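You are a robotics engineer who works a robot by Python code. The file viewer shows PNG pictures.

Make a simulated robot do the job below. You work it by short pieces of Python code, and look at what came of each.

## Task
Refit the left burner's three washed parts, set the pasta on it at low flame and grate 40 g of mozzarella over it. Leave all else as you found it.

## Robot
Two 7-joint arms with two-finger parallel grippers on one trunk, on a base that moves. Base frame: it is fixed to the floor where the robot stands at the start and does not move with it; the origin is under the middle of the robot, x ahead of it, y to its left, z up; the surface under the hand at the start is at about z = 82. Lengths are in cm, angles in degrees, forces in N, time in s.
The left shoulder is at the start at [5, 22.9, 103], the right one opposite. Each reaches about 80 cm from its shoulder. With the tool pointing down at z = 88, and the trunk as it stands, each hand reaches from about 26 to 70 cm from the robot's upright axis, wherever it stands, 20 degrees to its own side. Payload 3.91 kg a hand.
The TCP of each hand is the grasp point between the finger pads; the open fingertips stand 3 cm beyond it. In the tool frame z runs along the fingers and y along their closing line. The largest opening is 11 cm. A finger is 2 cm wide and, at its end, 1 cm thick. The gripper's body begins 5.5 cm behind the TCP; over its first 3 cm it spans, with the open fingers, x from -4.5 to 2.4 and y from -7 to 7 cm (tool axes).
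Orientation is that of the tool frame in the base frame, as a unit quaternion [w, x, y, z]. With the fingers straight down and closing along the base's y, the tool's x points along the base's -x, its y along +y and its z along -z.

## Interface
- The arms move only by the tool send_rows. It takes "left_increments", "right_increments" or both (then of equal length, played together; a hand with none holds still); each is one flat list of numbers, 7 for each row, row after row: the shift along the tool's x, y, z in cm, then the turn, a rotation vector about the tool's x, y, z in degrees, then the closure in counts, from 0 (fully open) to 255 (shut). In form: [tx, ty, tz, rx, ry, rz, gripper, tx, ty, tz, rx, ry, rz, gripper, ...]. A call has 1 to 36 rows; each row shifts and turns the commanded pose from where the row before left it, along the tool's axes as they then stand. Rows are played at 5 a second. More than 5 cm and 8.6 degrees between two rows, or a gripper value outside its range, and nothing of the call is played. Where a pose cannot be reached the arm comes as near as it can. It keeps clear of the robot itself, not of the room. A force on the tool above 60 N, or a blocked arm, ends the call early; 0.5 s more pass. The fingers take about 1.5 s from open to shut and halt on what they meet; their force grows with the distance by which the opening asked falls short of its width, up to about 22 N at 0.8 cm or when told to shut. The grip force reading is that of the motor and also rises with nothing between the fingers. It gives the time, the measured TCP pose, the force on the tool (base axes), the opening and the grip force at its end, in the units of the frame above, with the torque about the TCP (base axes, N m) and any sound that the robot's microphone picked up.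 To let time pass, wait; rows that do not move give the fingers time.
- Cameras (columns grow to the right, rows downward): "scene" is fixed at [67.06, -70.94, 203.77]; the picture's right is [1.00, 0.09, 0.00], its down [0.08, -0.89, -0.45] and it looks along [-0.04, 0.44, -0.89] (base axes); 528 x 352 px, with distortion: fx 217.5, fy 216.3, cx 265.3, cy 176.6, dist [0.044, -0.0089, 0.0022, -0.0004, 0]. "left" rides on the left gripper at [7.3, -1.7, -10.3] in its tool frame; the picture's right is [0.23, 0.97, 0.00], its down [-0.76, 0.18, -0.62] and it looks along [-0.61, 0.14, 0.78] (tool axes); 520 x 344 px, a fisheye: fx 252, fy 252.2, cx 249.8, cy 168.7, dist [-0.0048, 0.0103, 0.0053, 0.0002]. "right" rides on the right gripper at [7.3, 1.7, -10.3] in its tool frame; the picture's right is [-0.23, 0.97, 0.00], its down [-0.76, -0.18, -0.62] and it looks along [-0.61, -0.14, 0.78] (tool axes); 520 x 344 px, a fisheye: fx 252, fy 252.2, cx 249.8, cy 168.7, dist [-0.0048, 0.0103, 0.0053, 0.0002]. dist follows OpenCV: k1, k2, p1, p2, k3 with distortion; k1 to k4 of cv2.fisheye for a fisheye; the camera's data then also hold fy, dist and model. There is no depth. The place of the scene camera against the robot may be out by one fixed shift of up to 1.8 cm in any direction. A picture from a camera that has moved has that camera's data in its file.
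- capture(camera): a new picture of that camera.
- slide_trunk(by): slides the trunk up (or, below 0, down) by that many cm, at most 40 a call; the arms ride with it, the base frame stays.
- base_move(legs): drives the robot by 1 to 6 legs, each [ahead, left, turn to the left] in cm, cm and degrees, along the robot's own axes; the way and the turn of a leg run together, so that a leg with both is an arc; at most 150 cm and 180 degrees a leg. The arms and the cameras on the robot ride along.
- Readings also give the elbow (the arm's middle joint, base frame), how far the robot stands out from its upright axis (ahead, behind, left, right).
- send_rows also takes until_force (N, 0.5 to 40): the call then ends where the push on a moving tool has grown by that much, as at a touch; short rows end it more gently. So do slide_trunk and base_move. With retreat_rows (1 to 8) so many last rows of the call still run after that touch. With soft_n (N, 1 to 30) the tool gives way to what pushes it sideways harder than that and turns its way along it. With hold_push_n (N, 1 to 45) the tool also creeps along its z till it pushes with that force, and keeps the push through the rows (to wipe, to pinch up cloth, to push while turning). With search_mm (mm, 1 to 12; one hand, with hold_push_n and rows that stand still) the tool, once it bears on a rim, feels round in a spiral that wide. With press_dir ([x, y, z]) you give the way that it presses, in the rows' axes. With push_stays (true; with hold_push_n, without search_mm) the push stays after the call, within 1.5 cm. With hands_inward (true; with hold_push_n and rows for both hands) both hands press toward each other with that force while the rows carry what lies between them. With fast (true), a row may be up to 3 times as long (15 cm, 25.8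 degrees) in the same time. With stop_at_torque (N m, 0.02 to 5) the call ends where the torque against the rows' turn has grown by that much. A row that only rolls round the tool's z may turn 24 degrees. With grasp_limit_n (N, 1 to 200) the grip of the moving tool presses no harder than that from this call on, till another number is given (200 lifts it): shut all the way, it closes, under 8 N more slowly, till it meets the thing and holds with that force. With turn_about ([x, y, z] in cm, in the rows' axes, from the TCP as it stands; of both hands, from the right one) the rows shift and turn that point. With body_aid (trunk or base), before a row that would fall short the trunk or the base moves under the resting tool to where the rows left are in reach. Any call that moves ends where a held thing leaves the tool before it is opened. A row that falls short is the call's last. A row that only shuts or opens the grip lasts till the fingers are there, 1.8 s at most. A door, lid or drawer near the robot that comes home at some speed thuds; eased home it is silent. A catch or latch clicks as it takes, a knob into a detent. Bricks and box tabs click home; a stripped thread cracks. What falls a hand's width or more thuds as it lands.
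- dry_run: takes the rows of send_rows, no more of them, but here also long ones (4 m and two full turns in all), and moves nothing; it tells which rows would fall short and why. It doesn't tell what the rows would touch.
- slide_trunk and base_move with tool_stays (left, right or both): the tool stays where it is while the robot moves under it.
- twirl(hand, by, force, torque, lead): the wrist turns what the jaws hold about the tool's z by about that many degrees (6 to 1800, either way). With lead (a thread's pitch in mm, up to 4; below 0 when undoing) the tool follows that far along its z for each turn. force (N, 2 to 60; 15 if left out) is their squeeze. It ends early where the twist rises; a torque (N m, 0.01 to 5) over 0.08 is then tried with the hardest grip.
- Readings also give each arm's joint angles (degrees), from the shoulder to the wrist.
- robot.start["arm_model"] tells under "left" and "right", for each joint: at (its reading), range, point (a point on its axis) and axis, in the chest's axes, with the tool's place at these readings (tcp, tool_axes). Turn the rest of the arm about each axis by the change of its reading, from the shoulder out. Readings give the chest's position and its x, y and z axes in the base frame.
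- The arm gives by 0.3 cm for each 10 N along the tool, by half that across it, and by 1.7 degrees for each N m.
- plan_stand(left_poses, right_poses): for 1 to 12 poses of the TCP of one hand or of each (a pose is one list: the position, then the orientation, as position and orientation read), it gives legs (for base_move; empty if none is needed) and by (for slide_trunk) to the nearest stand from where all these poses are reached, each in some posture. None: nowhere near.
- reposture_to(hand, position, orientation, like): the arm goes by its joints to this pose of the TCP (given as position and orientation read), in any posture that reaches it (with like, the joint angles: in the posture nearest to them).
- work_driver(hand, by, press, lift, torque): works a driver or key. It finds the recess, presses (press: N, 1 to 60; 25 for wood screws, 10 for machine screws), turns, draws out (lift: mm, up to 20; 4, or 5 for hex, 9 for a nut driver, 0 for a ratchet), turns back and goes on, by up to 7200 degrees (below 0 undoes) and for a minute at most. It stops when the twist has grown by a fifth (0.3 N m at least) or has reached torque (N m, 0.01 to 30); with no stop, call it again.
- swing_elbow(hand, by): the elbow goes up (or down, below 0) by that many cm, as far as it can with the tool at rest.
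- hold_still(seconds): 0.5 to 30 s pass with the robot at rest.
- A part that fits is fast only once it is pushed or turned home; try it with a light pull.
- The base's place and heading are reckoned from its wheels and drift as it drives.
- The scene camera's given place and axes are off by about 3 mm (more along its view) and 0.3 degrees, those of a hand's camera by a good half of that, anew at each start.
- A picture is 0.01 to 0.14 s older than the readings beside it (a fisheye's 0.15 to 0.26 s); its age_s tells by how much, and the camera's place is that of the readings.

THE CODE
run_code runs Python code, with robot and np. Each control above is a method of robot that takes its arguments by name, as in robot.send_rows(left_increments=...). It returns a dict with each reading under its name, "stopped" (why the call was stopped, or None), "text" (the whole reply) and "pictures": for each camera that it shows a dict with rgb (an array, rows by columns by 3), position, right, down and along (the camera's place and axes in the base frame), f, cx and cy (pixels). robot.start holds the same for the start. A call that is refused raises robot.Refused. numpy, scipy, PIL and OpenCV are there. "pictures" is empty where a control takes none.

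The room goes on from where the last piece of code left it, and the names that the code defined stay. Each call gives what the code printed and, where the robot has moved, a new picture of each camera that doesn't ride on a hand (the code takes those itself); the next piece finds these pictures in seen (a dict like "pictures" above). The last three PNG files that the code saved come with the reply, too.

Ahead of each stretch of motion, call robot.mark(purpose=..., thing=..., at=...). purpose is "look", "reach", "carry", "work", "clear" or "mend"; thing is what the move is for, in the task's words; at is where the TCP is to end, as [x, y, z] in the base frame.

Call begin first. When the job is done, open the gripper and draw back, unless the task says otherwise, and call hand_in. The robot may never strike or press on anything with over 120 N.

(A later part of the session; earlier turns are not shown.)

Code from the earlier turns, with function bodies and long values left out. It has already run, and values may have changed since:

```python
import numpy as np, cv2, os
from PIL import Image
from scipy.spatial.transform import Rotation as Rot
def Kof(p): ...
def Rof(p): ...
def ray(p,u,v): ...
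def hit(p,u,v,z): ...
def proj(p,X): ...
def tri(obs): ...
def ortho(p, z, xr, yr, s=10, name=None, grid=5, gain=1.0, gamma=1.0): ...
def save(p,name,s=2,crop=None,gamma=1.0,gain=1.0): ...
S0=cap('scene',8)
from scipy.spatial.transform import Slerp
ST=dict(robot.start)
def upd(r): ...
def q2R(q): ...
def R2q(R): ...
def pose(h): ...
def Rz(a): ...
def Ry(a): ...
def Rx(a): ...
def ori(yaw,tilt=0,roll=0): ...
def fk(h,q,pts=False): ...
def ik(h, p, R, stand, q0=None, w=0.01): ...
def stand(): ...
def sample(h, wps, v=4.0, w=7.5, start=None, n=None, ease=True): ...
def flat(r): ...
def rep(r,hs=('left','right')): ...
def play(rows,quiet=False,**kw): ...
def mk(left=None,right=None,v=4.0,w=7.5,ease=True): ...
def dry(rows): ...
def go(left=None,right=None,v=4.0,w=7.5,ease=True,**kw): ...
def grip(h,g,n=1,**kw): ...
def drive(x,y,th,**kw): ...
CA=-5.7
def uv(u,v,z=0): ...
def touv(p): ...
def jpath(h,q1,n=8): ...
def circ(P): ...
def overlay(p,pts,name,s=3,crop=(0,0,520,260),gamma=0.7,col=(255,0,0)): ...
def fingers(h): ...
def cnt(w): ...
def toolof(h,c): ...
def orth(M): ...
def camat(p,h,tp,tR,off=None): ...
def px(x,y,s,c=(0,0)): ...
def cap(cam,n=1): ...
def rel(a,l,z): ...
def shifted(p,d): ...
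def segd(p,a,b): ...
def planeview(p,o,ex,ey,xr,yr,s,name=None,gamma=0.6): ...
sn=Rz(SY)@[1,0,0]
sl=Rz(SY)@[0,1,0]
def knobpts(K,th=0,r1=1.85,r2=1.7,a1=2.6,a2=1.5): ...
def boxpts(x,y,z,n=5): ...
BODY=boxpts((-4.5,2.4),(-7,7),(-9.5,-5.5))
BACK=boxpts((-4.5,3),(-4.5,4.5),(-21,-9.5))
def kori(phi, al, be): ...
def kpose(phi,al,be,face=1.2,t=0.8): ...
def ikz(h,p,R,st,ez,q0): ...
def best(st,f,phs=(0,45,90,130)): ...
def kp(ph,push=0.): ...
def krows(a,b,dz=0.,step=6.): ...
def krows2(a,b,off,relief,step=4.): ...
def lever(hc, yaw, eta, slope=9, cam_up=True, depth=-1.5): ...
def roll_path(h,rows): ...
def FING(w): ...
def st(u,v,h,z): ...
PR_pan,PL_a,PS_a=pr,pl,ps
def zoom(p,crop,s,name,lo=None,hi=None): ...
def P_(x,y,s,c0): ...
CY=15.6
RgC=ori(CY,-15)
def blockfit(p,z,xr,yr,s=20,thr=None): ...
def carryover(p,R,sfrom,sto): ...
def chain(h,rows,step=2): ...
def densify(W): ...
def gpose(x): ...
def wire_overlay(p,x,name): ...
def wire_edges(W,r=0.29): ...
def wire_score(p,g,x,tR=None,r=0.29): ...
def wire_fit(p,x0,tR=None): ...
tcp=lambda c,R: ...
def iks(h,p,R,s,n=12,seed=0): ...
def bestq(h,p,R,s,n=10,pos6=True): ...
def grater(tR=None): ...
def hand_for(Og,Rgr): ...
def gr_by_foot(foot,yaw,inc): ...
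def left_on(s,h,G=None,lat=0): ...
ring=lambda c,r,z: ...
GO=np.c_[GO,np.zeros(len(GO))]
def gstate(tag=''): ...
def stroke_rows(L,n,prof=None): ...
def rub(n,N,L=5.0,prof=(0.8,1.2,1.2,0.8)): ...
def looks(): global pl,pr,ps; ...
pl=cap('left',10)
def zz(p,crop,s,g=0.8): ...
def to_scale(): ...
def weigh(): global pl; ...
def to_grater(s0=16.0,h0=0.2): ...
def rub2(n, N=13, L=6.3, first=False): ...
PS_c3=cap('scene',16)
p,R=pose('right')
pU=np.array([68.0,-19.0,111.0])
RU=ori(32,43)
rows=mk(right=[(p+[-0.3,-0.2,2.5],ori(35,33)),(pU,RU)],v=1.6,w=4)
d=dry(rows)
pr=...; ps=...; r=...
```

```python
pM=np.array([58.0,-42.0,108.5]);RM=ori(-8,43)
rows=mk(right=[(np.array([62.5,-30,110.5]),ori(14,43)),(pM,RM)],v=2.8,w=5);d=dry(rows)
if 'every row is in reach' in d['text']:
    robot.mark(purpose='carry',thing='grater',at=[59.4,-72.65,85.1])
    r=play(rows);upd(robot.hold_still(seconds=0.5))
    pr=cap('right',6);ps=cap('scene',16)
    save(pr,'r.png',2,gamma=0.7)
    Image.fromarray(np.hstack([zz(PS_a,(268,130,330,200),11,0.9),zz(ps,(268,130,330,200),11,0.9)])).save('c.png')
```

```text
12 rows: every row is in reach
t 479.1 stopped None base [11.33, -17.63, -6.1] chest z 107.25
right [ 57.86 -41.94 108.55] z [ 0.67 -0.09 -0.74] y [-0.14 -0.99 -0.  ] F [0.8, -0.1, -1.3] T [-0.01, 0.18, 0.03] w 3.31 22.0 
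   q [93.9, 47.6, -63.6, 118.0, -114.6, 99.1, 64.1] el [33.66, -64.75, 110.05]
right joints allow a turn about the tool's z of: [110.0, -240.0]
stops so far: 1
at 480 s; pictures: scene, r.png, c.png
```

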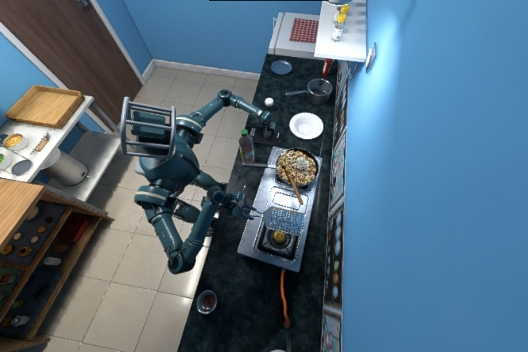

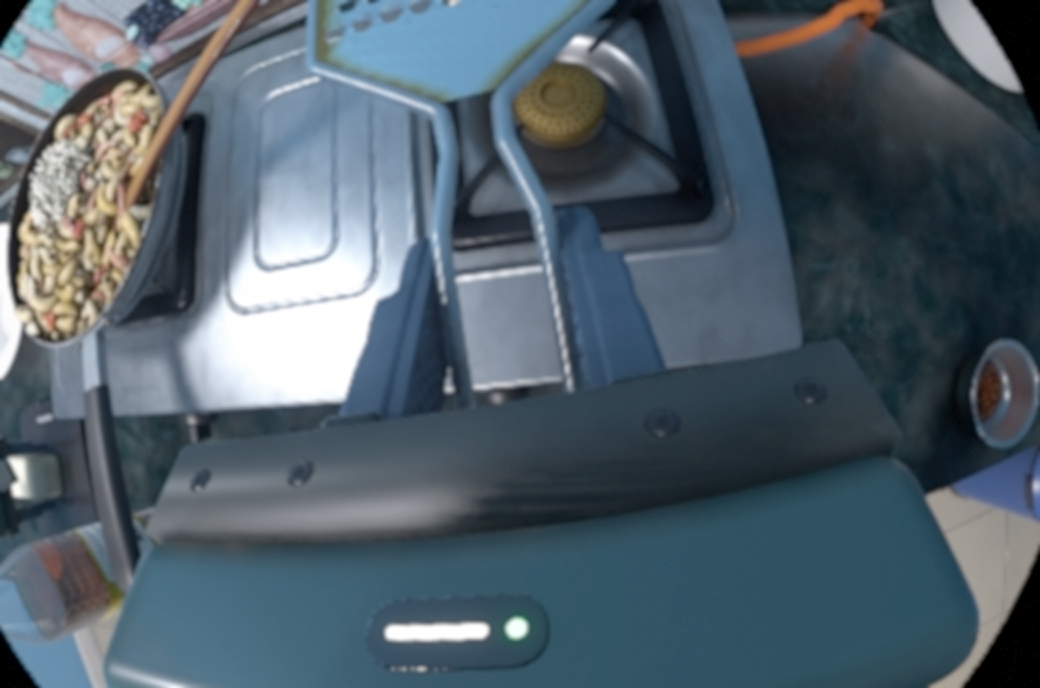

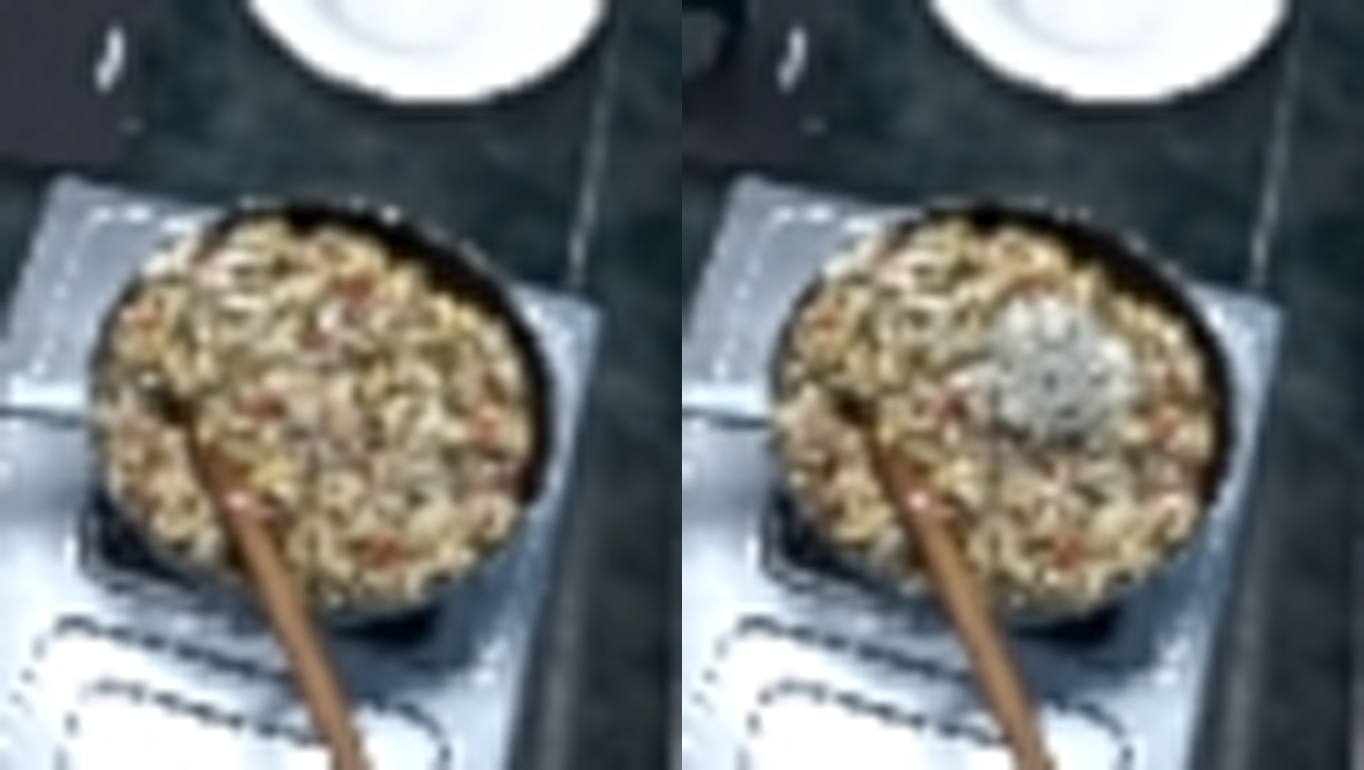

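```python
RF=ori(-107,39.3);pF=np.array([59.4,-72.65,85.0])
Og,Rgr=grater((pF,RF));print(Og,Og+Rgr[:,0]*28)
wR=[(np.array([57,-55,104.]),ori(-45,42)),(np.array([58,-66.5,96.]),ori(-88,41)),(pF+[0,0,4.5],ori(-106,40)),(pF+[0,0,0.9],RF)]
rows=mk(right=wR,v=2.5,w=6);d=dry(rows)
mm=[]
for p_,R_,w in roll_path('right',rows['right']):
    Og,Rgr=grater((p_,R_));P=GO@Rgr.T+Og;H=np.vstack([BODY,BACK])@R_.T+p_
    def stove_d(X):
        a=(X[:,:2]-[52.4,-57.4])@sn[:2];b=(X[:,:2]-[52.4,-57.4])@sl[:2];top=np.where((a>7)&(b>2),92.6,89.9)
        return np.sqrt(np.minimum(a,0)**2+np.minimum(b,0)**2+np.maximum(X[:,2]-top,0)**2).min()
    mm.append([stove_d(P),stove_d(H),np.linalg.norm(P[:,:2]-[77,-104],axis=1).min()-10,min(segd(x,np.array([75.5,-64,88]),np.array([78,-83,87])) for x in P)-1])
print(np.min(mm,0).round(1))
if 'every row is in reach' in d['text'] and np.min(mm)>1.0:
    r=play(rows)
    if not r['stopped']:
        r=go(right=[(pF+[0,0,-0.6],RF)],v=0.15,ease=False,until_force=3)
    pr=cap('right',4);save(pr,'r.png',2,gamma=0.7)
```

```text
[ 60.39 -69.55  85.43] [ 52.24 -96.18  82.49]
21 rows: every row is in reach
[11.1  3.3  8.2 12.2]
t 484.6 stopped None base [11.33, -17.63, -6.1] chest z 107.55
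right [ 59.3  -72.39  85.88] z [-0.18 -0.6  -0.78] y [-0.96  0.29 -0.01] F [0.6, 0.3, -1.9] T [0.18, -0.04, 0.02] w 3.31 21.7 
   q [80.3, 48.8, -86.5, 66.4, -128.9, 102.4, 116.7] el [33.44, -65.26, 104.27]
right joints allow a turn about the tool's z of: [60.0, -290.0]
stops so far: 1
t 486.9 stopped stopped in row 9 (right hand): the force on the tool changed by as much as was asked; the commanded pose now lies on the row's line, as far along as the tool got base [11.33, -17.63, -6.1] chest z 107.54
right [ 59.33 -72.64  85.01] z [-0.19 -0.6  -0.77] y [-0.96  0.29  0.  ] F [-0.7, -0.3, 0.3] T [0.11, -0.09, -0.01] w 3.31 22.1 
   q [79.5, 48.1, -86.8, 64.8, -129.1, 101.6, 116.3] el [33.18, -64.73, 103.7]
right joints allow a turn about the tool's z of: [60.0, -290.0]
stops so far: 1
stopped in row 9 (right hand): the force on the tool changed by as much as was asked; the commanded pose now lies on the row's line, as far along as the tool got
at 487 s; pictures: scene, r.png
```

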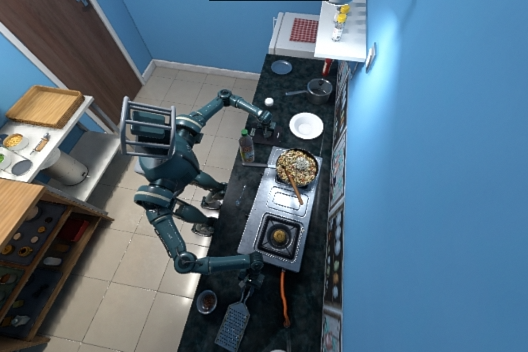

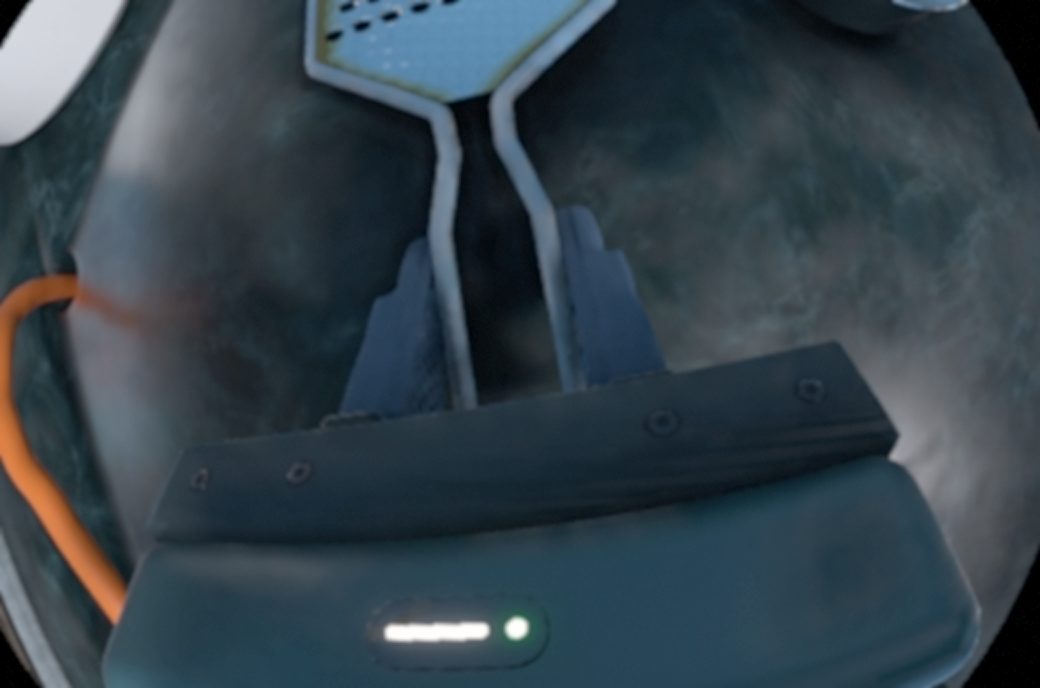

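```python
p,R=pose('right')
robot.mark(purpose='clear',thing='grater',at=[float(x) for x in p+[0,0,8]])
r=play({'right':np.array([[0,0,0,0,0,0,cnt(5.2)]],float),'left':np.array([[0,0,0,0,0,0,255]],float)})
pr=cap('right',4);save(pr,'r.png',2,gamma=0.7)
p,R=pose('right');pL,RL=pose('left')
pT=uv(35,-50,93);RT=ori(48,90)
wR=[(p+[0,0,6],ori(-103,38)),(np.array([50,-69,101.]),ori(-50,45)),(np.array([38,-61,100.]),ori(10,68)),(pT,RT)]
sB=st(12,49.5,-6.1,107);bx,by,bh=ST['robot x, y, heading']
pc,Rc=carryover(np.array([68.5,93.4,104.]),ori(CY,4),sB,(bx,by,bh))
sL=Slerp([0,1],Rot.from_matrix(np.array([RL,Rc])))
wL=[(pL+[0,0,5],sL(0.05).as_matrix()),(pL+[1,2.5,12],sL(0.45).as_matrix()),(pc,Rc)]
rows=mk(left=wL,right=wR,v=3,w=7.5);d=dry(rows);chain('right',rows,3);chain('left',rows,6)
mm=[]
for p_,R_,w in roll_path('right',rows['right']):
    H=np.vstack([BODY,BACK,FING(w)])@R_.T+p_;mm.append([stove_d(H),H[:,2].min(),(H@Rz(CA))[:,0].max()])
print(np.round(mm,1)[::2])
```

```text
t 487.9 stopped None base [11.33, -17.63, -6.1] chest z 107.54
right [ 59.32 -72.64  85.01] z [-0.19 -0.6  -0.77] y [-0.96  0.29  0.  ] F [-0.1, -0.1, -0.7] T [0.0, 0.0, 0.01] w 5.22 0.1 
   q [79.5, 48.1, -86.8, 64.8, -129.1, 101.6, 116.3] el [33.18, -64.73, 103.7]
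left [61.02 21.85 87.58] z [ 0.04  0.25 -0.97] y [-0.98  0.18  0.  ] F [0.0, -0.1, -0.1] T [0.02, -0.03, -0.01] w 5.15 22.0 
   q [75.4, 69.4, -74.3, 96.8, -108.8, 98.3, -69.2] el [33.73, 31.56, 104.73]
left joints allow a turn about the tool's z of: [100.0, -240.0]
right joints allow a turn about the tool's z of: [60.0, -290.0]
stops so far: 1
26 rows: every row is in reach
right [ 59.29 -72.65  86.17] [  81.   48.  -87.   66. -129.  102.  115.] 0.0 0.0 [ 33. -65. 104.]
right [ 58.97 -72.54  93.01] [  87.   54.  -85.   77. -129.  105.  106.] 0.0 0.0 [ 31. -67. 107.]
right [ 55.31 -71.21  98.34] [  92.   68.  -84.  100. -130.  102.   93.] 0.0 0.0 [ 24. -70. 108.]
right [ 50.44 -69.21 100.97] [  95.   83.  -82.  119. -127.   93.   77.] 0.0 0.0 [ 16. -72. 108.]
right [ 46.39 -67.   100.9 ] [  95.  102.  -83.  134. -126.   71.   64.] 0.0 0.0 [  6. -71. 107.]
right [ 42.24 -64.22 100.57] [  95.  121.  -87.  141. -116.   43.   39.] 0.0 0.0 [ -3. -67. 106.]
right [ 38.09 -61.07 100.01] [105. 136. -97. 141. -77.  34. -18.] 0.0 0.0 [ -9. -62. 102.]
right [ 34.   -57.47  97.61] [ 116.  147. -111.  136.  -45.   49.  -62.] 0.0 0.0 [-10. -57.  96.]
right [ 30.34 -53.74  93.56] [ 112.  147. -124.  129.  -27.   63.  -93.] 0.0 0.0 [-11. -57.  97.]
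right [ 29.86 -53.23  93.  ] [ 113.  147. -126.  128.  -27.   66.  -96.] 0.0 0.0 [-11. -57.  97.]
left [61.02 21.85 88.4 ] [  76.   70.  -74.   97. -108.   99.  -69.] 0.0 0.0 [ 34.  31. 105.]
left [61.29 22.48 96.19] [  84.   68.  -69.   92. -104.  111.  -50.] 0.0 0.0 [ 35.  31. 107.]
left [62.06 24.48 99.82] [  87.   66.  -66.   83. -102.  115.  -26.] 0.0 0.0 [ 36.  31. 108.]
left [ 62.57  26.1  102.47] [ 93.  66. -68.  77. -99. 115.  -1.] 0.0 0.0 [ 36.  31. 109.]
left [ 62.95  27.61 103.96] [ 95.  67. -66.  74. -98. 114.  25.] 0.0 0.0 [ 35.  31. 109.]
left [ 62.97  27.71 104.  ] [ 95.  67. -66.  74. -98. 114.  26.] 0.0 0.0 [ 35.  31. 109.]
[[ 3.6 83.2 74.9]
 [ 6.7 88.  74.4]
 [ 8.2 92.  71.7]
 [10.3 95.4 67.8]
 [11.8 97.6 63.2]
 [12.2 98.2 60.2]
 [11.5 98.1 57.1]
 [11.4 98.1 53.7]
 [12.6 98.  50.1]
 [14.8 97.9 48. ]
 [15.4 95.6 45.5]
 [16.1 92.3 42.8]
 [17.9 89.1 40.2]]
at 488 s; pictures: scene, r.png
```

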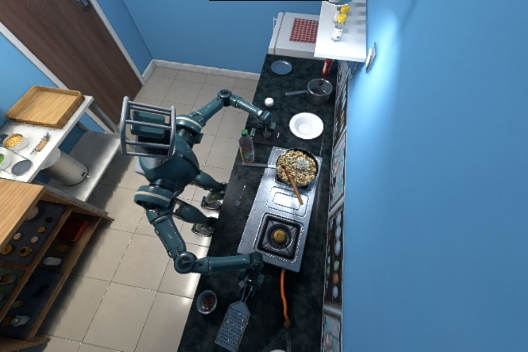

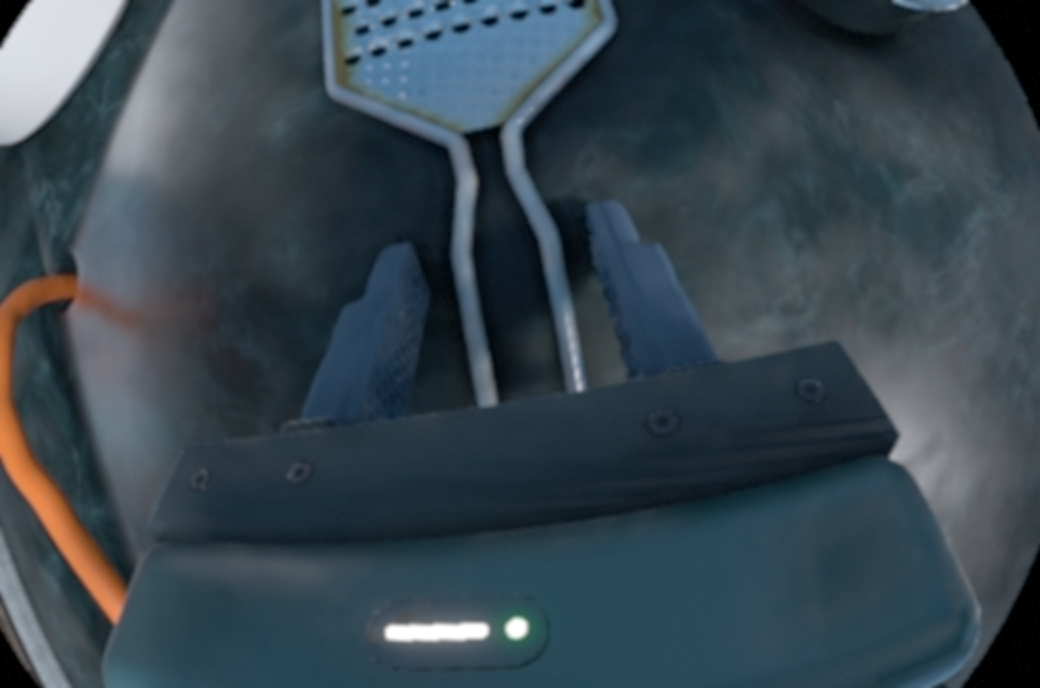

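```python
pT=uv(36,-54,94);RT=ori(45,90)
wR=[(p+[0,0,6],ori(-103,38)),(np.array([51,-70,101.]),ori(-50,45)),(np.array([39.5,-64,100.]),ori(10,68)),(pT,RT)]
pc,Rc=carryover(np.array([68.3,93.4,104.]),ori(CY,7),sB,(bx,by,bh))
sL=Slerp([0,1],Rot.from_matrix(np.array([RL,Rc])))
wL=[(pL+[0,0,5],sL(0.05).as_matrix()),(pL+[0.7,2.5,11.5],sL(0.45).as_matrix()),(pc,Rc)]
rows=mk(left=wL,right=wR,v=3,w=7.5);d=dry(rows)
if 'every row is in reach' in d['text']:
    robot.mark(purpose='carry',thing='mozzarella back to its plate',at=[69.2,93.6,86.2])
    r=play(rows);upd(robot.hold_still(seconds=0.5))
    pr=cap('right',16);pl=cap('left',4);ps=cap('scene',8)
    u,v=proj(pr,np.array([[80.05,-9.4,91.5]]))[0];print(u,v)
    save(pr,'r.png',2,gamma=0.7);save(pl,'l.png',2,gamma=0.7)
    u=int(u);v=int(v);save(pr,'a.png',8,crop=(max(u-70,0),max(v-35,0),u+70,v+55),gamma=0.8)
```

```text
26 rows: every row is in reach
t 493.6 stopped None base [11.33, -17.63, -6.1] chest z 107.55
left [ 62.83  27.73 104.1 ] z [ 0.11  0.04 -0.99] y [ 0.27 -0.96 -0.  ] F [1.2, 0.7, -1.6] T [0.0, -0.07, -0.01] w 5.15 22.2 
   q [92.4, 68.3, -63.3, 77.2, -99.7, 112.5, 27.4] el [34.51, 31.15, 108.85]
right [ 30.61 -57.05  93.94] z [0.71 0.7  0.  ] y [ 0.7  -0.71  0.  ] F [0.2, -0.5, 0.3] T [0.0, -0.02, 0.0] w 5.22 0.0 
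   q [115.6, 146.4, -121.7, 123.1, -25.9, 67.5, -92.0] el [-10.0, -57.02, 95.73]
left joints allow a turn about the tool's z of: [200.0, -140.0]
right joints allow a turn about the tool's z of: [340.0, -80.0]
stops so far: 1
254.67347252607416 28.79574621222497
at 494 s; pictures: scene, r.png, l.png, a.png
```

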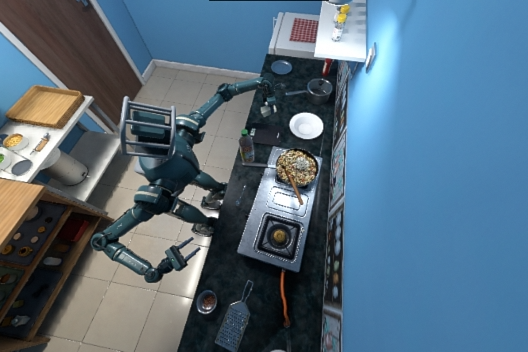

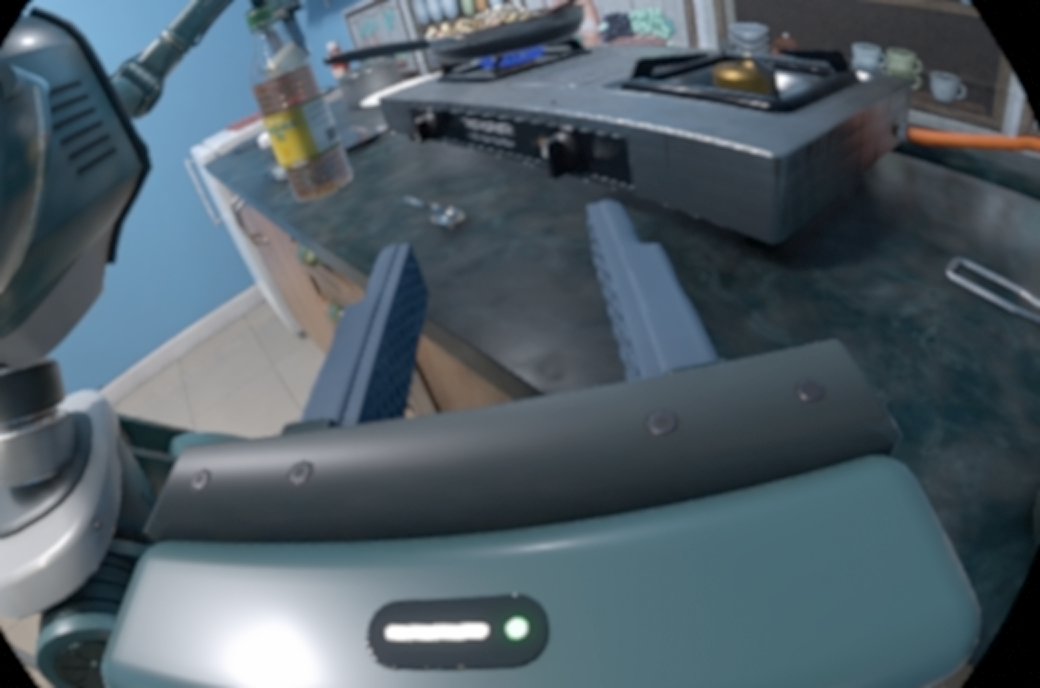

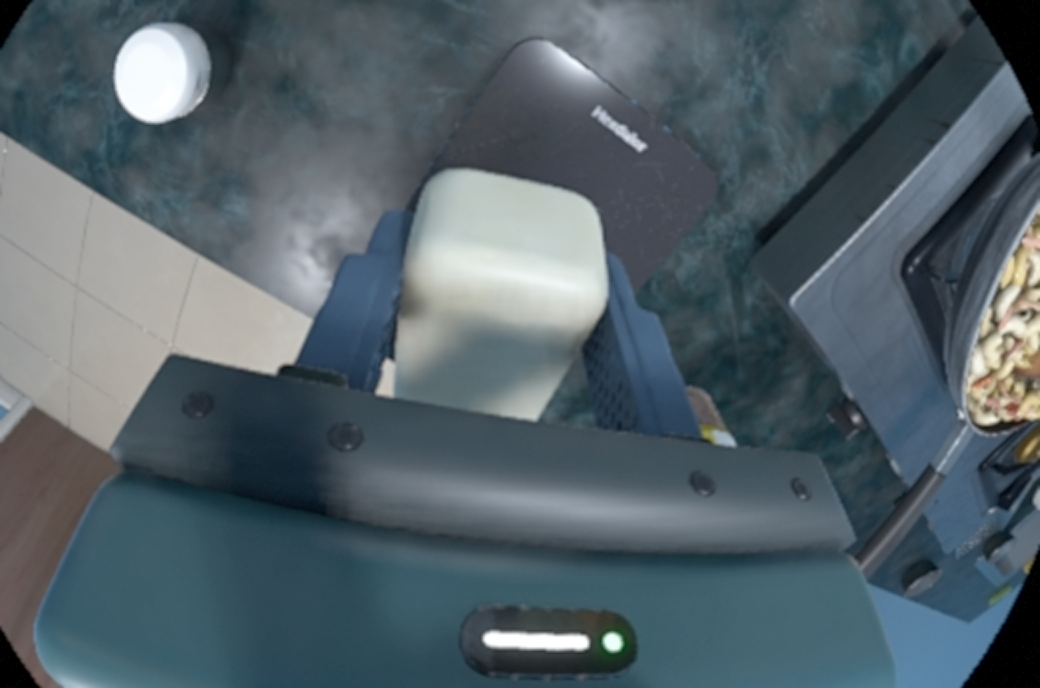

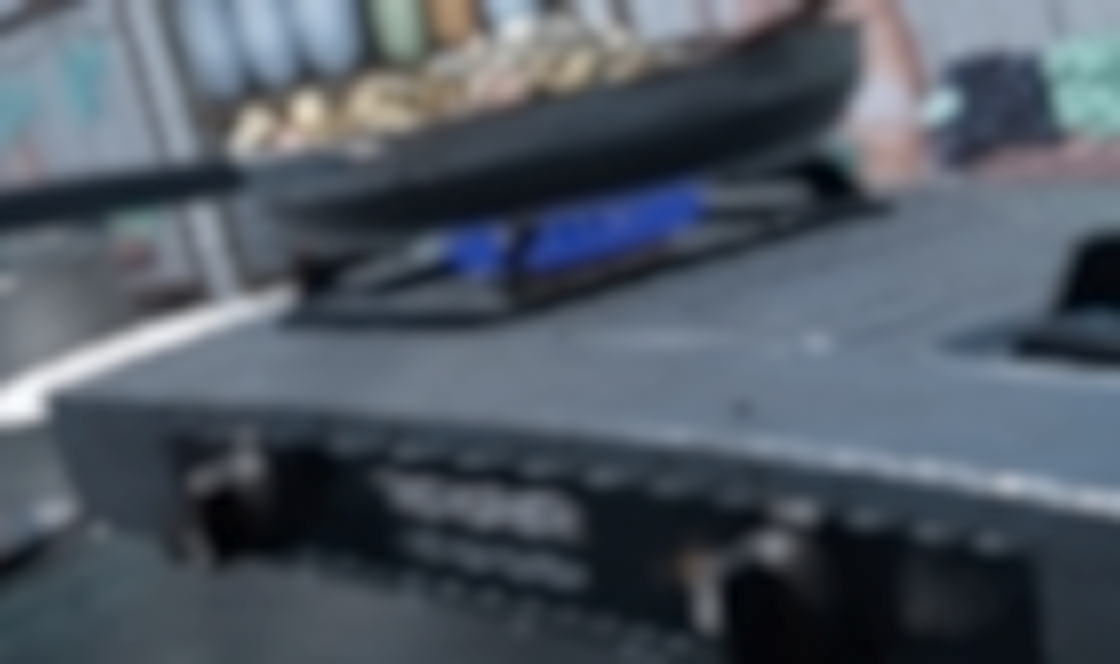

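```python
H=np.vstack([BODY,BACK,FING(5.2)])@pose('right')[1].T+pose('right')[0];print('right hand max u',(H@Rz(CA))[:,0].max(),'min z',H[:,2].min())
r=drive(sB[0],sB[1],sB[2])
upd(robot.hold_still(seconds=0.5))
pl=cap('left',4);ps=cap('scene',6);pr=cap('right',4)
save(pl,'l.png',2,gamma=0.8);save(pr,'r.png',2,gamma=0.8)
ortho(pl,83.6,(52,82),(78,108),s=26,name='a.png',grid=2,gamma=0.8);
```

```text
right hand max u 40.803249093542945 min z 89.44167343875576
t 500.4 stopped None base [17.47, 50.95, -6.1] chest z 107.47
left [ 69.19  96.27 104.13] z [ 0.11  0.04 -0.99] y [ 0.26 -0.96 -0.01] F [-0.1, 0.6, -1.2] T [0.02, -0.03, 0.0] w 5.15 22.1 
   q [92.4, 68.4, -63.4, 77.2, -99.7, 112.5, 27.3] el [40.85, 99.79, 108.74]
right [36.45 11.57 94.01] z [0.72 0.7  0.  ] y [ 0.7  -0.72  0.  ] F [0.8, -0.9, -0.2] T [-0.01, 0.01, 0.0] w 5.22 0.0 
   q [115.6, 146.3, -121.7, 123.1, -26.0, 67.4, -91.9] el [-4.28, 11.71, 95.79]
stops so far: 1
[54.2, 29.5, 57.1, 56.8]
at 501 s; pictures: scene, l.png, r.png, a.png
```

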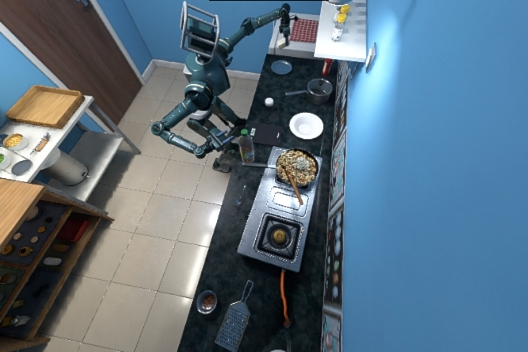

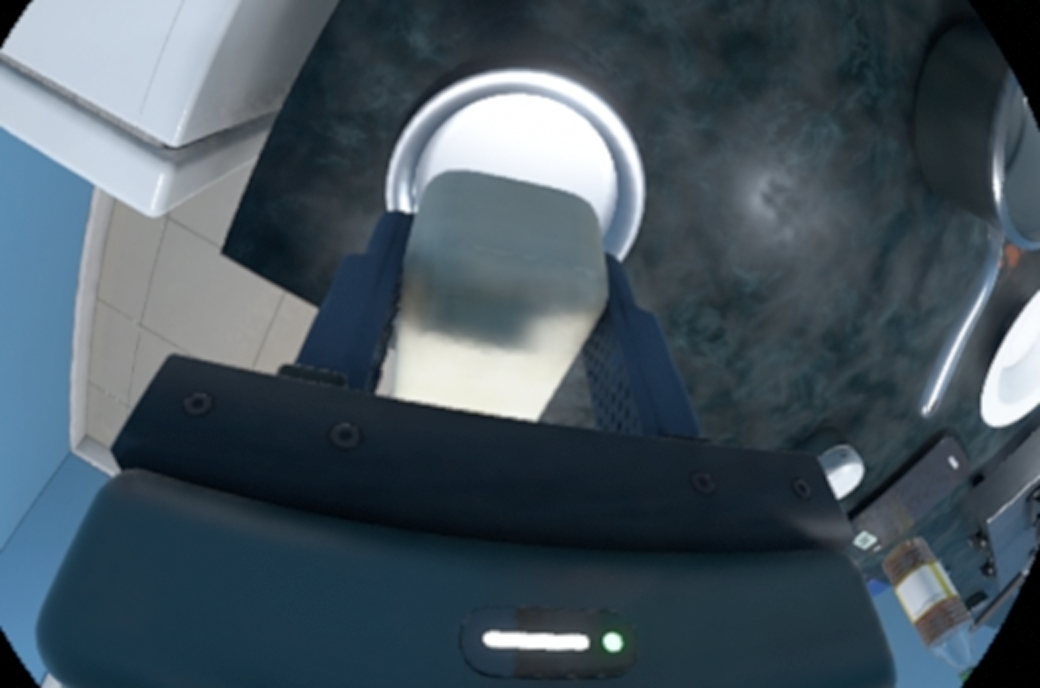

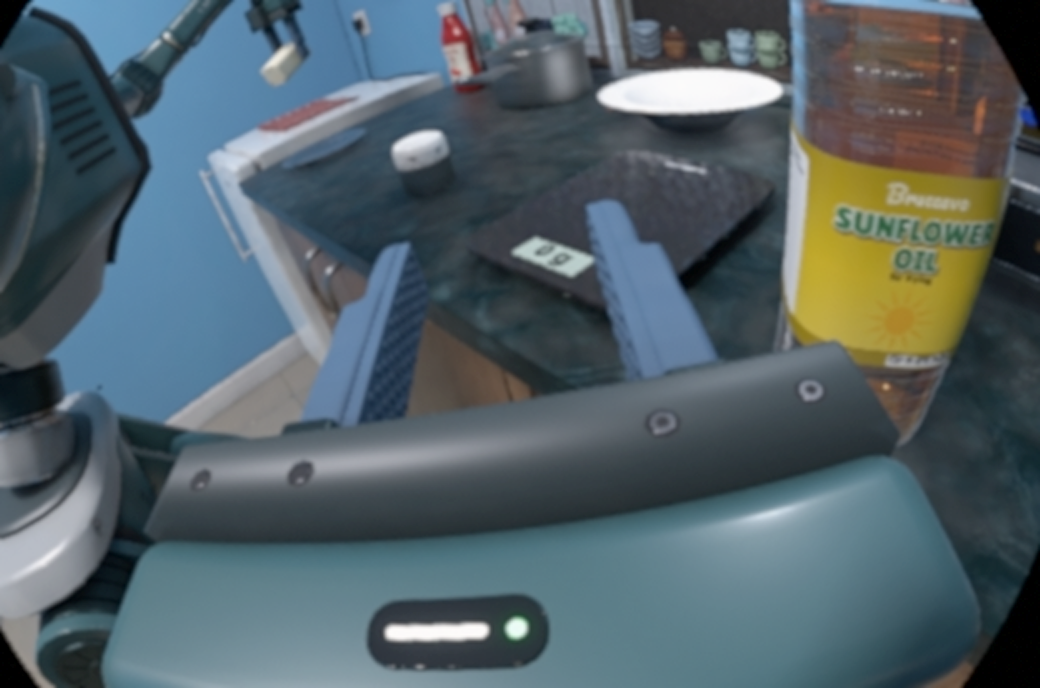

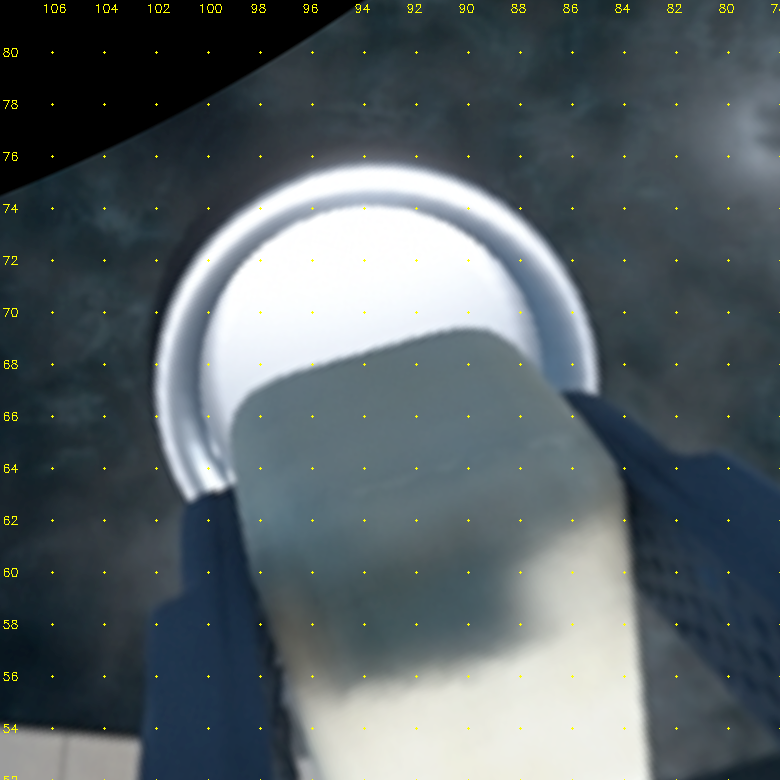

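```python
e=Rz(CY)[:,0];pP=np.array([67.05,93.5,0])+e*2.5;pP[2]=86.2
rows=mk(left=[(pP+[0,0.2,7],ori(CY,-8)),(pP+[0,0,0.9],RgC)],v=2.2,w=5);d=dry(rows)
if 'every row is in reach' in d['text']:
    robot.mark(purpose='carry',thing='mozzarella back to its plate',at=[float(x) for x in pP])
    r=play(rows)
    if not r['stopped']:
        r=go(left=[(pP+[0,0,-0.6],RgC)],v=0.2,ease=False,until_force=2.5)
        if 'force on the tool changed' in (r['stopped'] or ''):
            robot.mark(purpose='clear',thing='mozzarella',at=[52.,88.,104.])
            r=grip('left',cnt(7.2))
    pl=cap('left',4);save(pl,'l.png',2,gamma=0.8)
```

```text
10 rows: every row is in reach
t 503.5 stopped None base [17.47, 50.96, -6.1] chest z 107.47
left [69.51 94.09 87.01] z [-0.25 -0.07 -0.96] y [ 0.27 -0.96  0.  ] F [0.4, 0.4, -1.1] T [0.04, -0.04, 0.02] w 5.15 21.2 
   q [75.6, 59.8, -69.5, 62.4, -93.9, 107.5, 23.9] el [44.35, 97.38, 103.9]
left joints allow a turn about the tool's z of: [190.0, -150.0]
stops so far: 1
t 505.5 stopped stopped in row 7 (left hand): the force on the tool changed by as much as was asked; the commanded pose now lies on the row's line, as far along as the tool got base [17.47, 50.96, -6.1] chest z 107.47
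left [69.45 94.13 86.17] z [-0.25 -0.07 -0.96] y [ 0.27 -0.96  0.  ] F [-0.3, 0.7, -1.4] T [-0.02, -0.02, 0.01] w 5.15 21.9 
   q [74.7, 59.7, -69.6, 62.0, -93.9, 106.5, 23.6] el [44.35, 97.0, 103.52]
left joints allow a turn about the tool's z of: [190.0, -150.0]
stops so far: 1
stopped in row 7 (left hand): the force on the tool changed by as much as was asked; the commanded pose now lies on the row's line, as far along as the tool got
t 506.6 stopped None base [17.47, 50.96, -6.1] chest z 107.47
left [69.57 94.09 86.12] z [-0.25 -0.07 -0.97] y [ 0.27 -0.96  0.  ] F [0.3, -0.1, 0.0] T [0.01, 0.01, 0.0] w 7.21 0.0 
   q [74.6, 59.6, -69.7, 62.1, -93.9, 106.3, 23.7] el [44.16, 97.31, 103.76]
left joints allow a turn about the tool's z of: [190.0, -150.0]
stops so far: 1
at 507 s; pictures: scene, l.png
```

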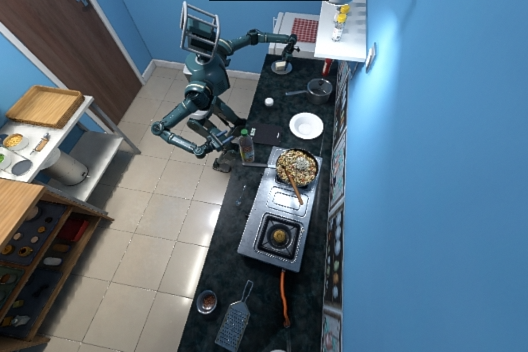

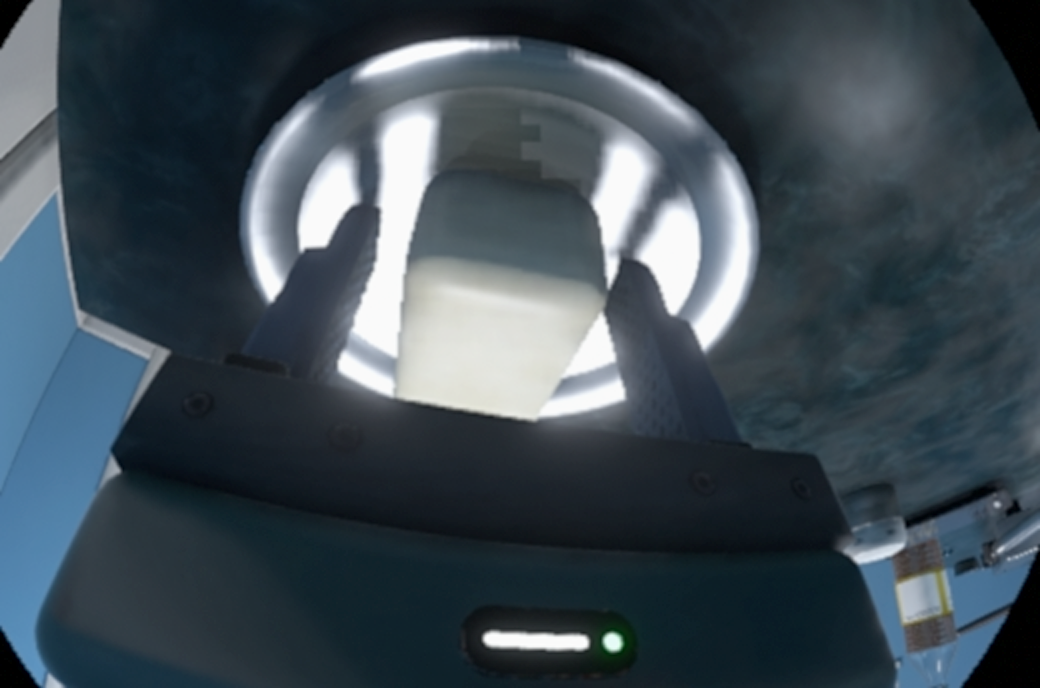

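```python
p,R=pose('left');pR,RR=pose('right')
pEnd=np.array([53.,92.,106.])
wL=[(p+[0.4,0.1,5.5],ori(CY,-9),cnt(7.6)),(np.array([63,93.5,100.]),ori(CY,12),cnt(10)),(pEnd,ori(CY,35),0)]
wR=[(pR-RR[:,2]*3+[-0.5,-1,2],RR,0)]
rows=mk(left=wL,right=wR,v=2.8,w=6);d=dry(rows)
if 'every row is in reach' in d['text']:
    robot.mark(purpose='clear',thing='mozzarella',at=[float(x) for x in pEnd])
    r=play(rows);upd(robot.hold_still(seconds=0.5))
    pl=cap('left',4);ps=cap('scene',12)
    save(pl,'l.png',2,gamma=0.8)
    Image.fromarray(np.hstack([zz(S0,(180,40,350,352),3.5,0.85),zz(ps,(180,40,350,352),3.5,0.85)])).save('c.png')
    a=S0['rgb'].astype(float);b=ps['rgb'].astype(float);b*=a.mean()/b.mean()
    Image.fromarray(cv2.resize(np.clip(np.abs(a-b)*3,0,255).astype(np.uint8),None,fx=2,fy=2,interpolation=cv2.INTER_CUBIC)).save('d.png')
```

```text
13 rows: every row is in reach
t 509.7 stopped None base [17.48, 50.96, -6.1] chest z 107.53
left [ 53.04  92.12 106.06] z [ 0.55  0.16 -0.82] y [ 0.27 -0.96 -0.01] F [-1.1, 0.2, 0.6] T [-0.02, -0.03, -0.02] w 10.94 0.1 
   q [89.4, 108.5, -55.2, 134.1, -92.0, 91.0, 46.8] el [19.8, 104.05, 108.65]
right [33.75  8.28 95.93] z [ 0.72  0.7  -0.  ] y [ 0.7  -0.72  0.  ] F [-0.2, -0.2, 0.8] T [-0.02, -0.02, 0.03] w 10.81 0.2 
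   q [95.1, 140.6, -113.5, 118.5, -8.2, 70.6, -106.6] el [-5.1, 9.22, 104.67]
left joints allow a turn about the tool's z of: [210.0, -120.0]
right joints allow a turn about the tool's z of: [360.0, -80.0]
stops so far: 1
at 510 s; pictures: scene, l.png, c.png, d.png
```

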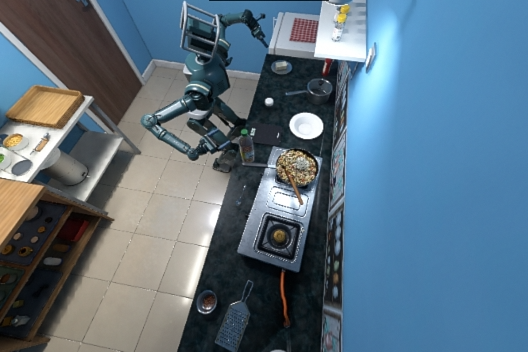

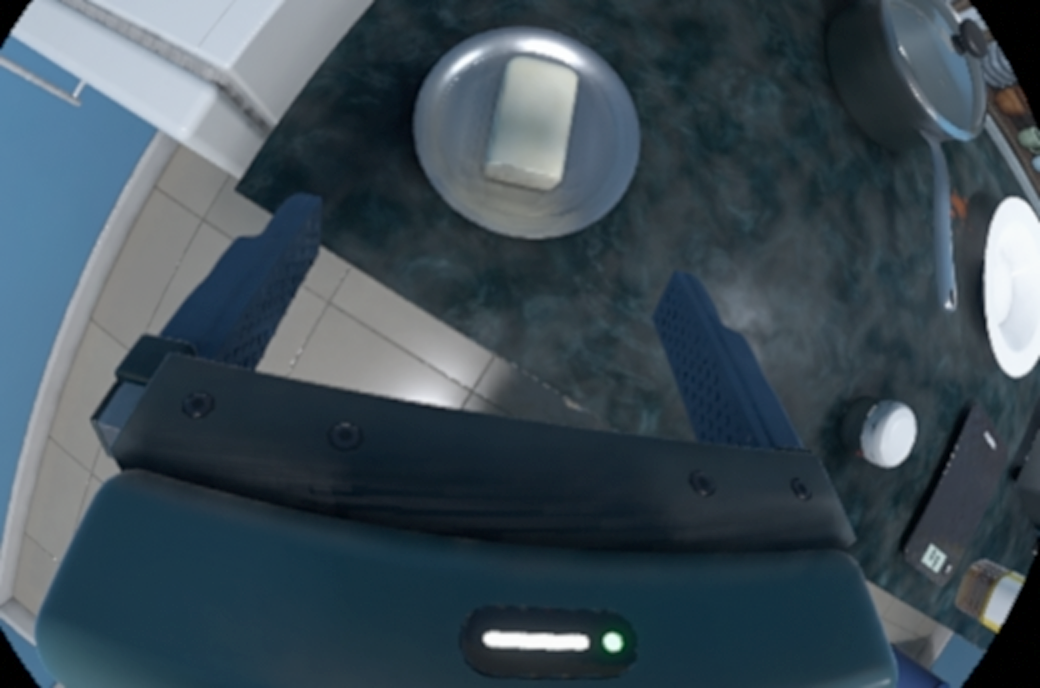

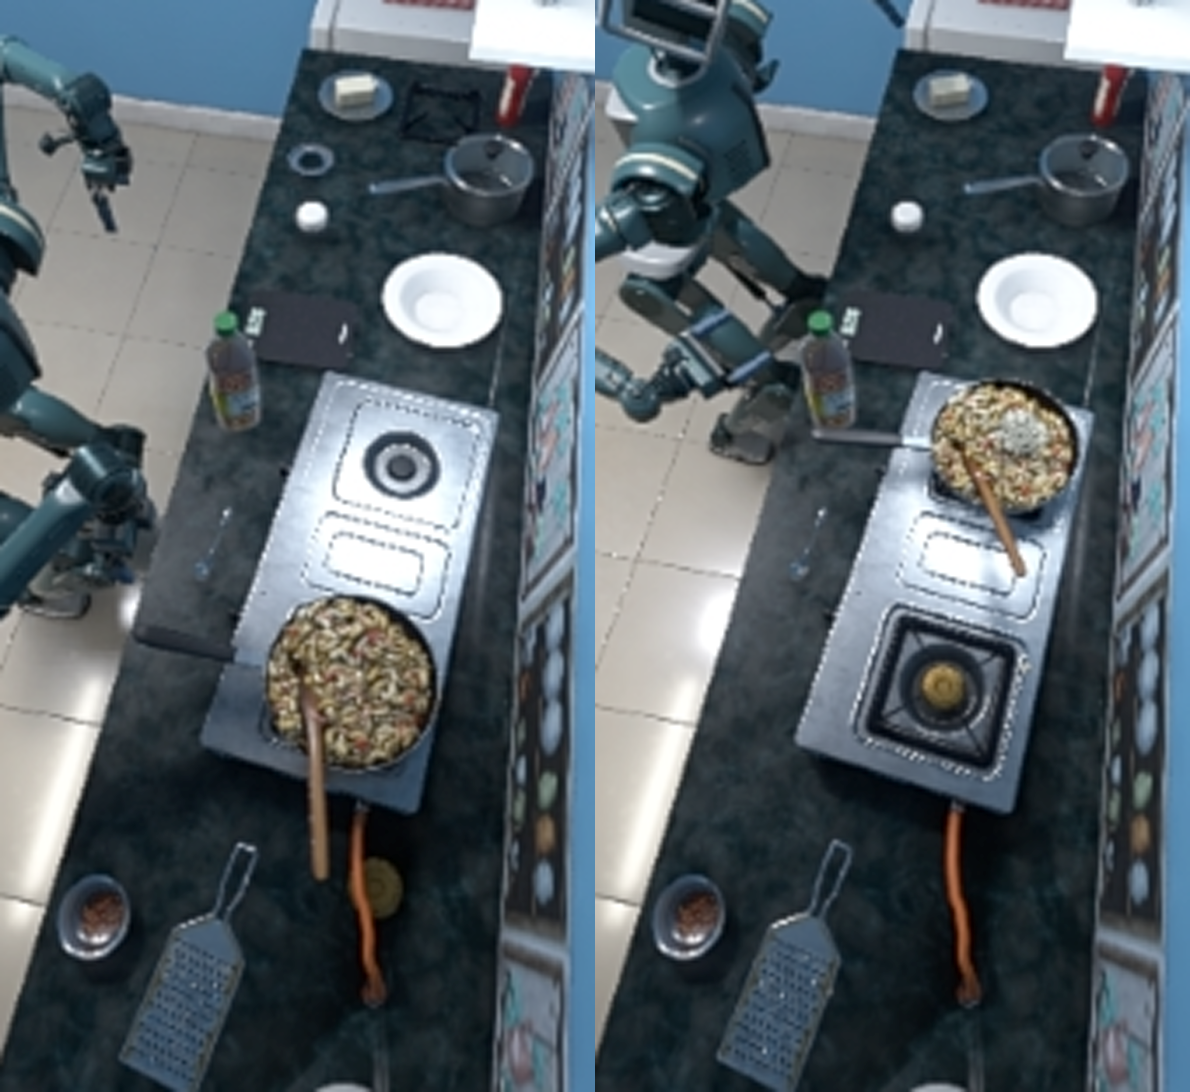

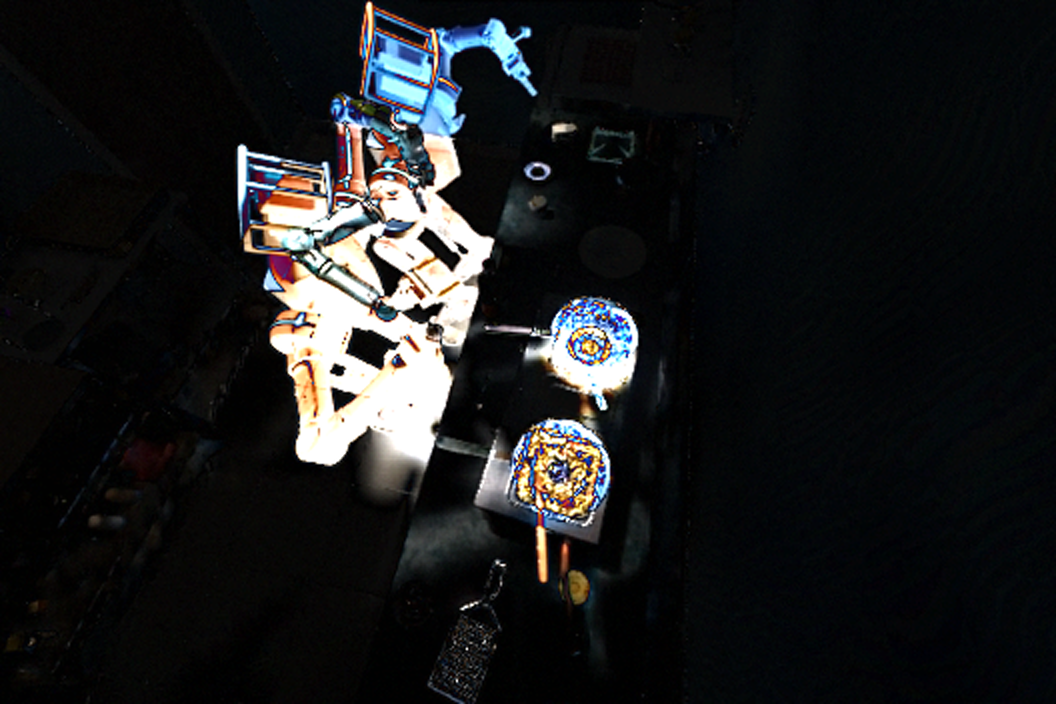

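Request:
hand_in()

```text
Handed in.
```

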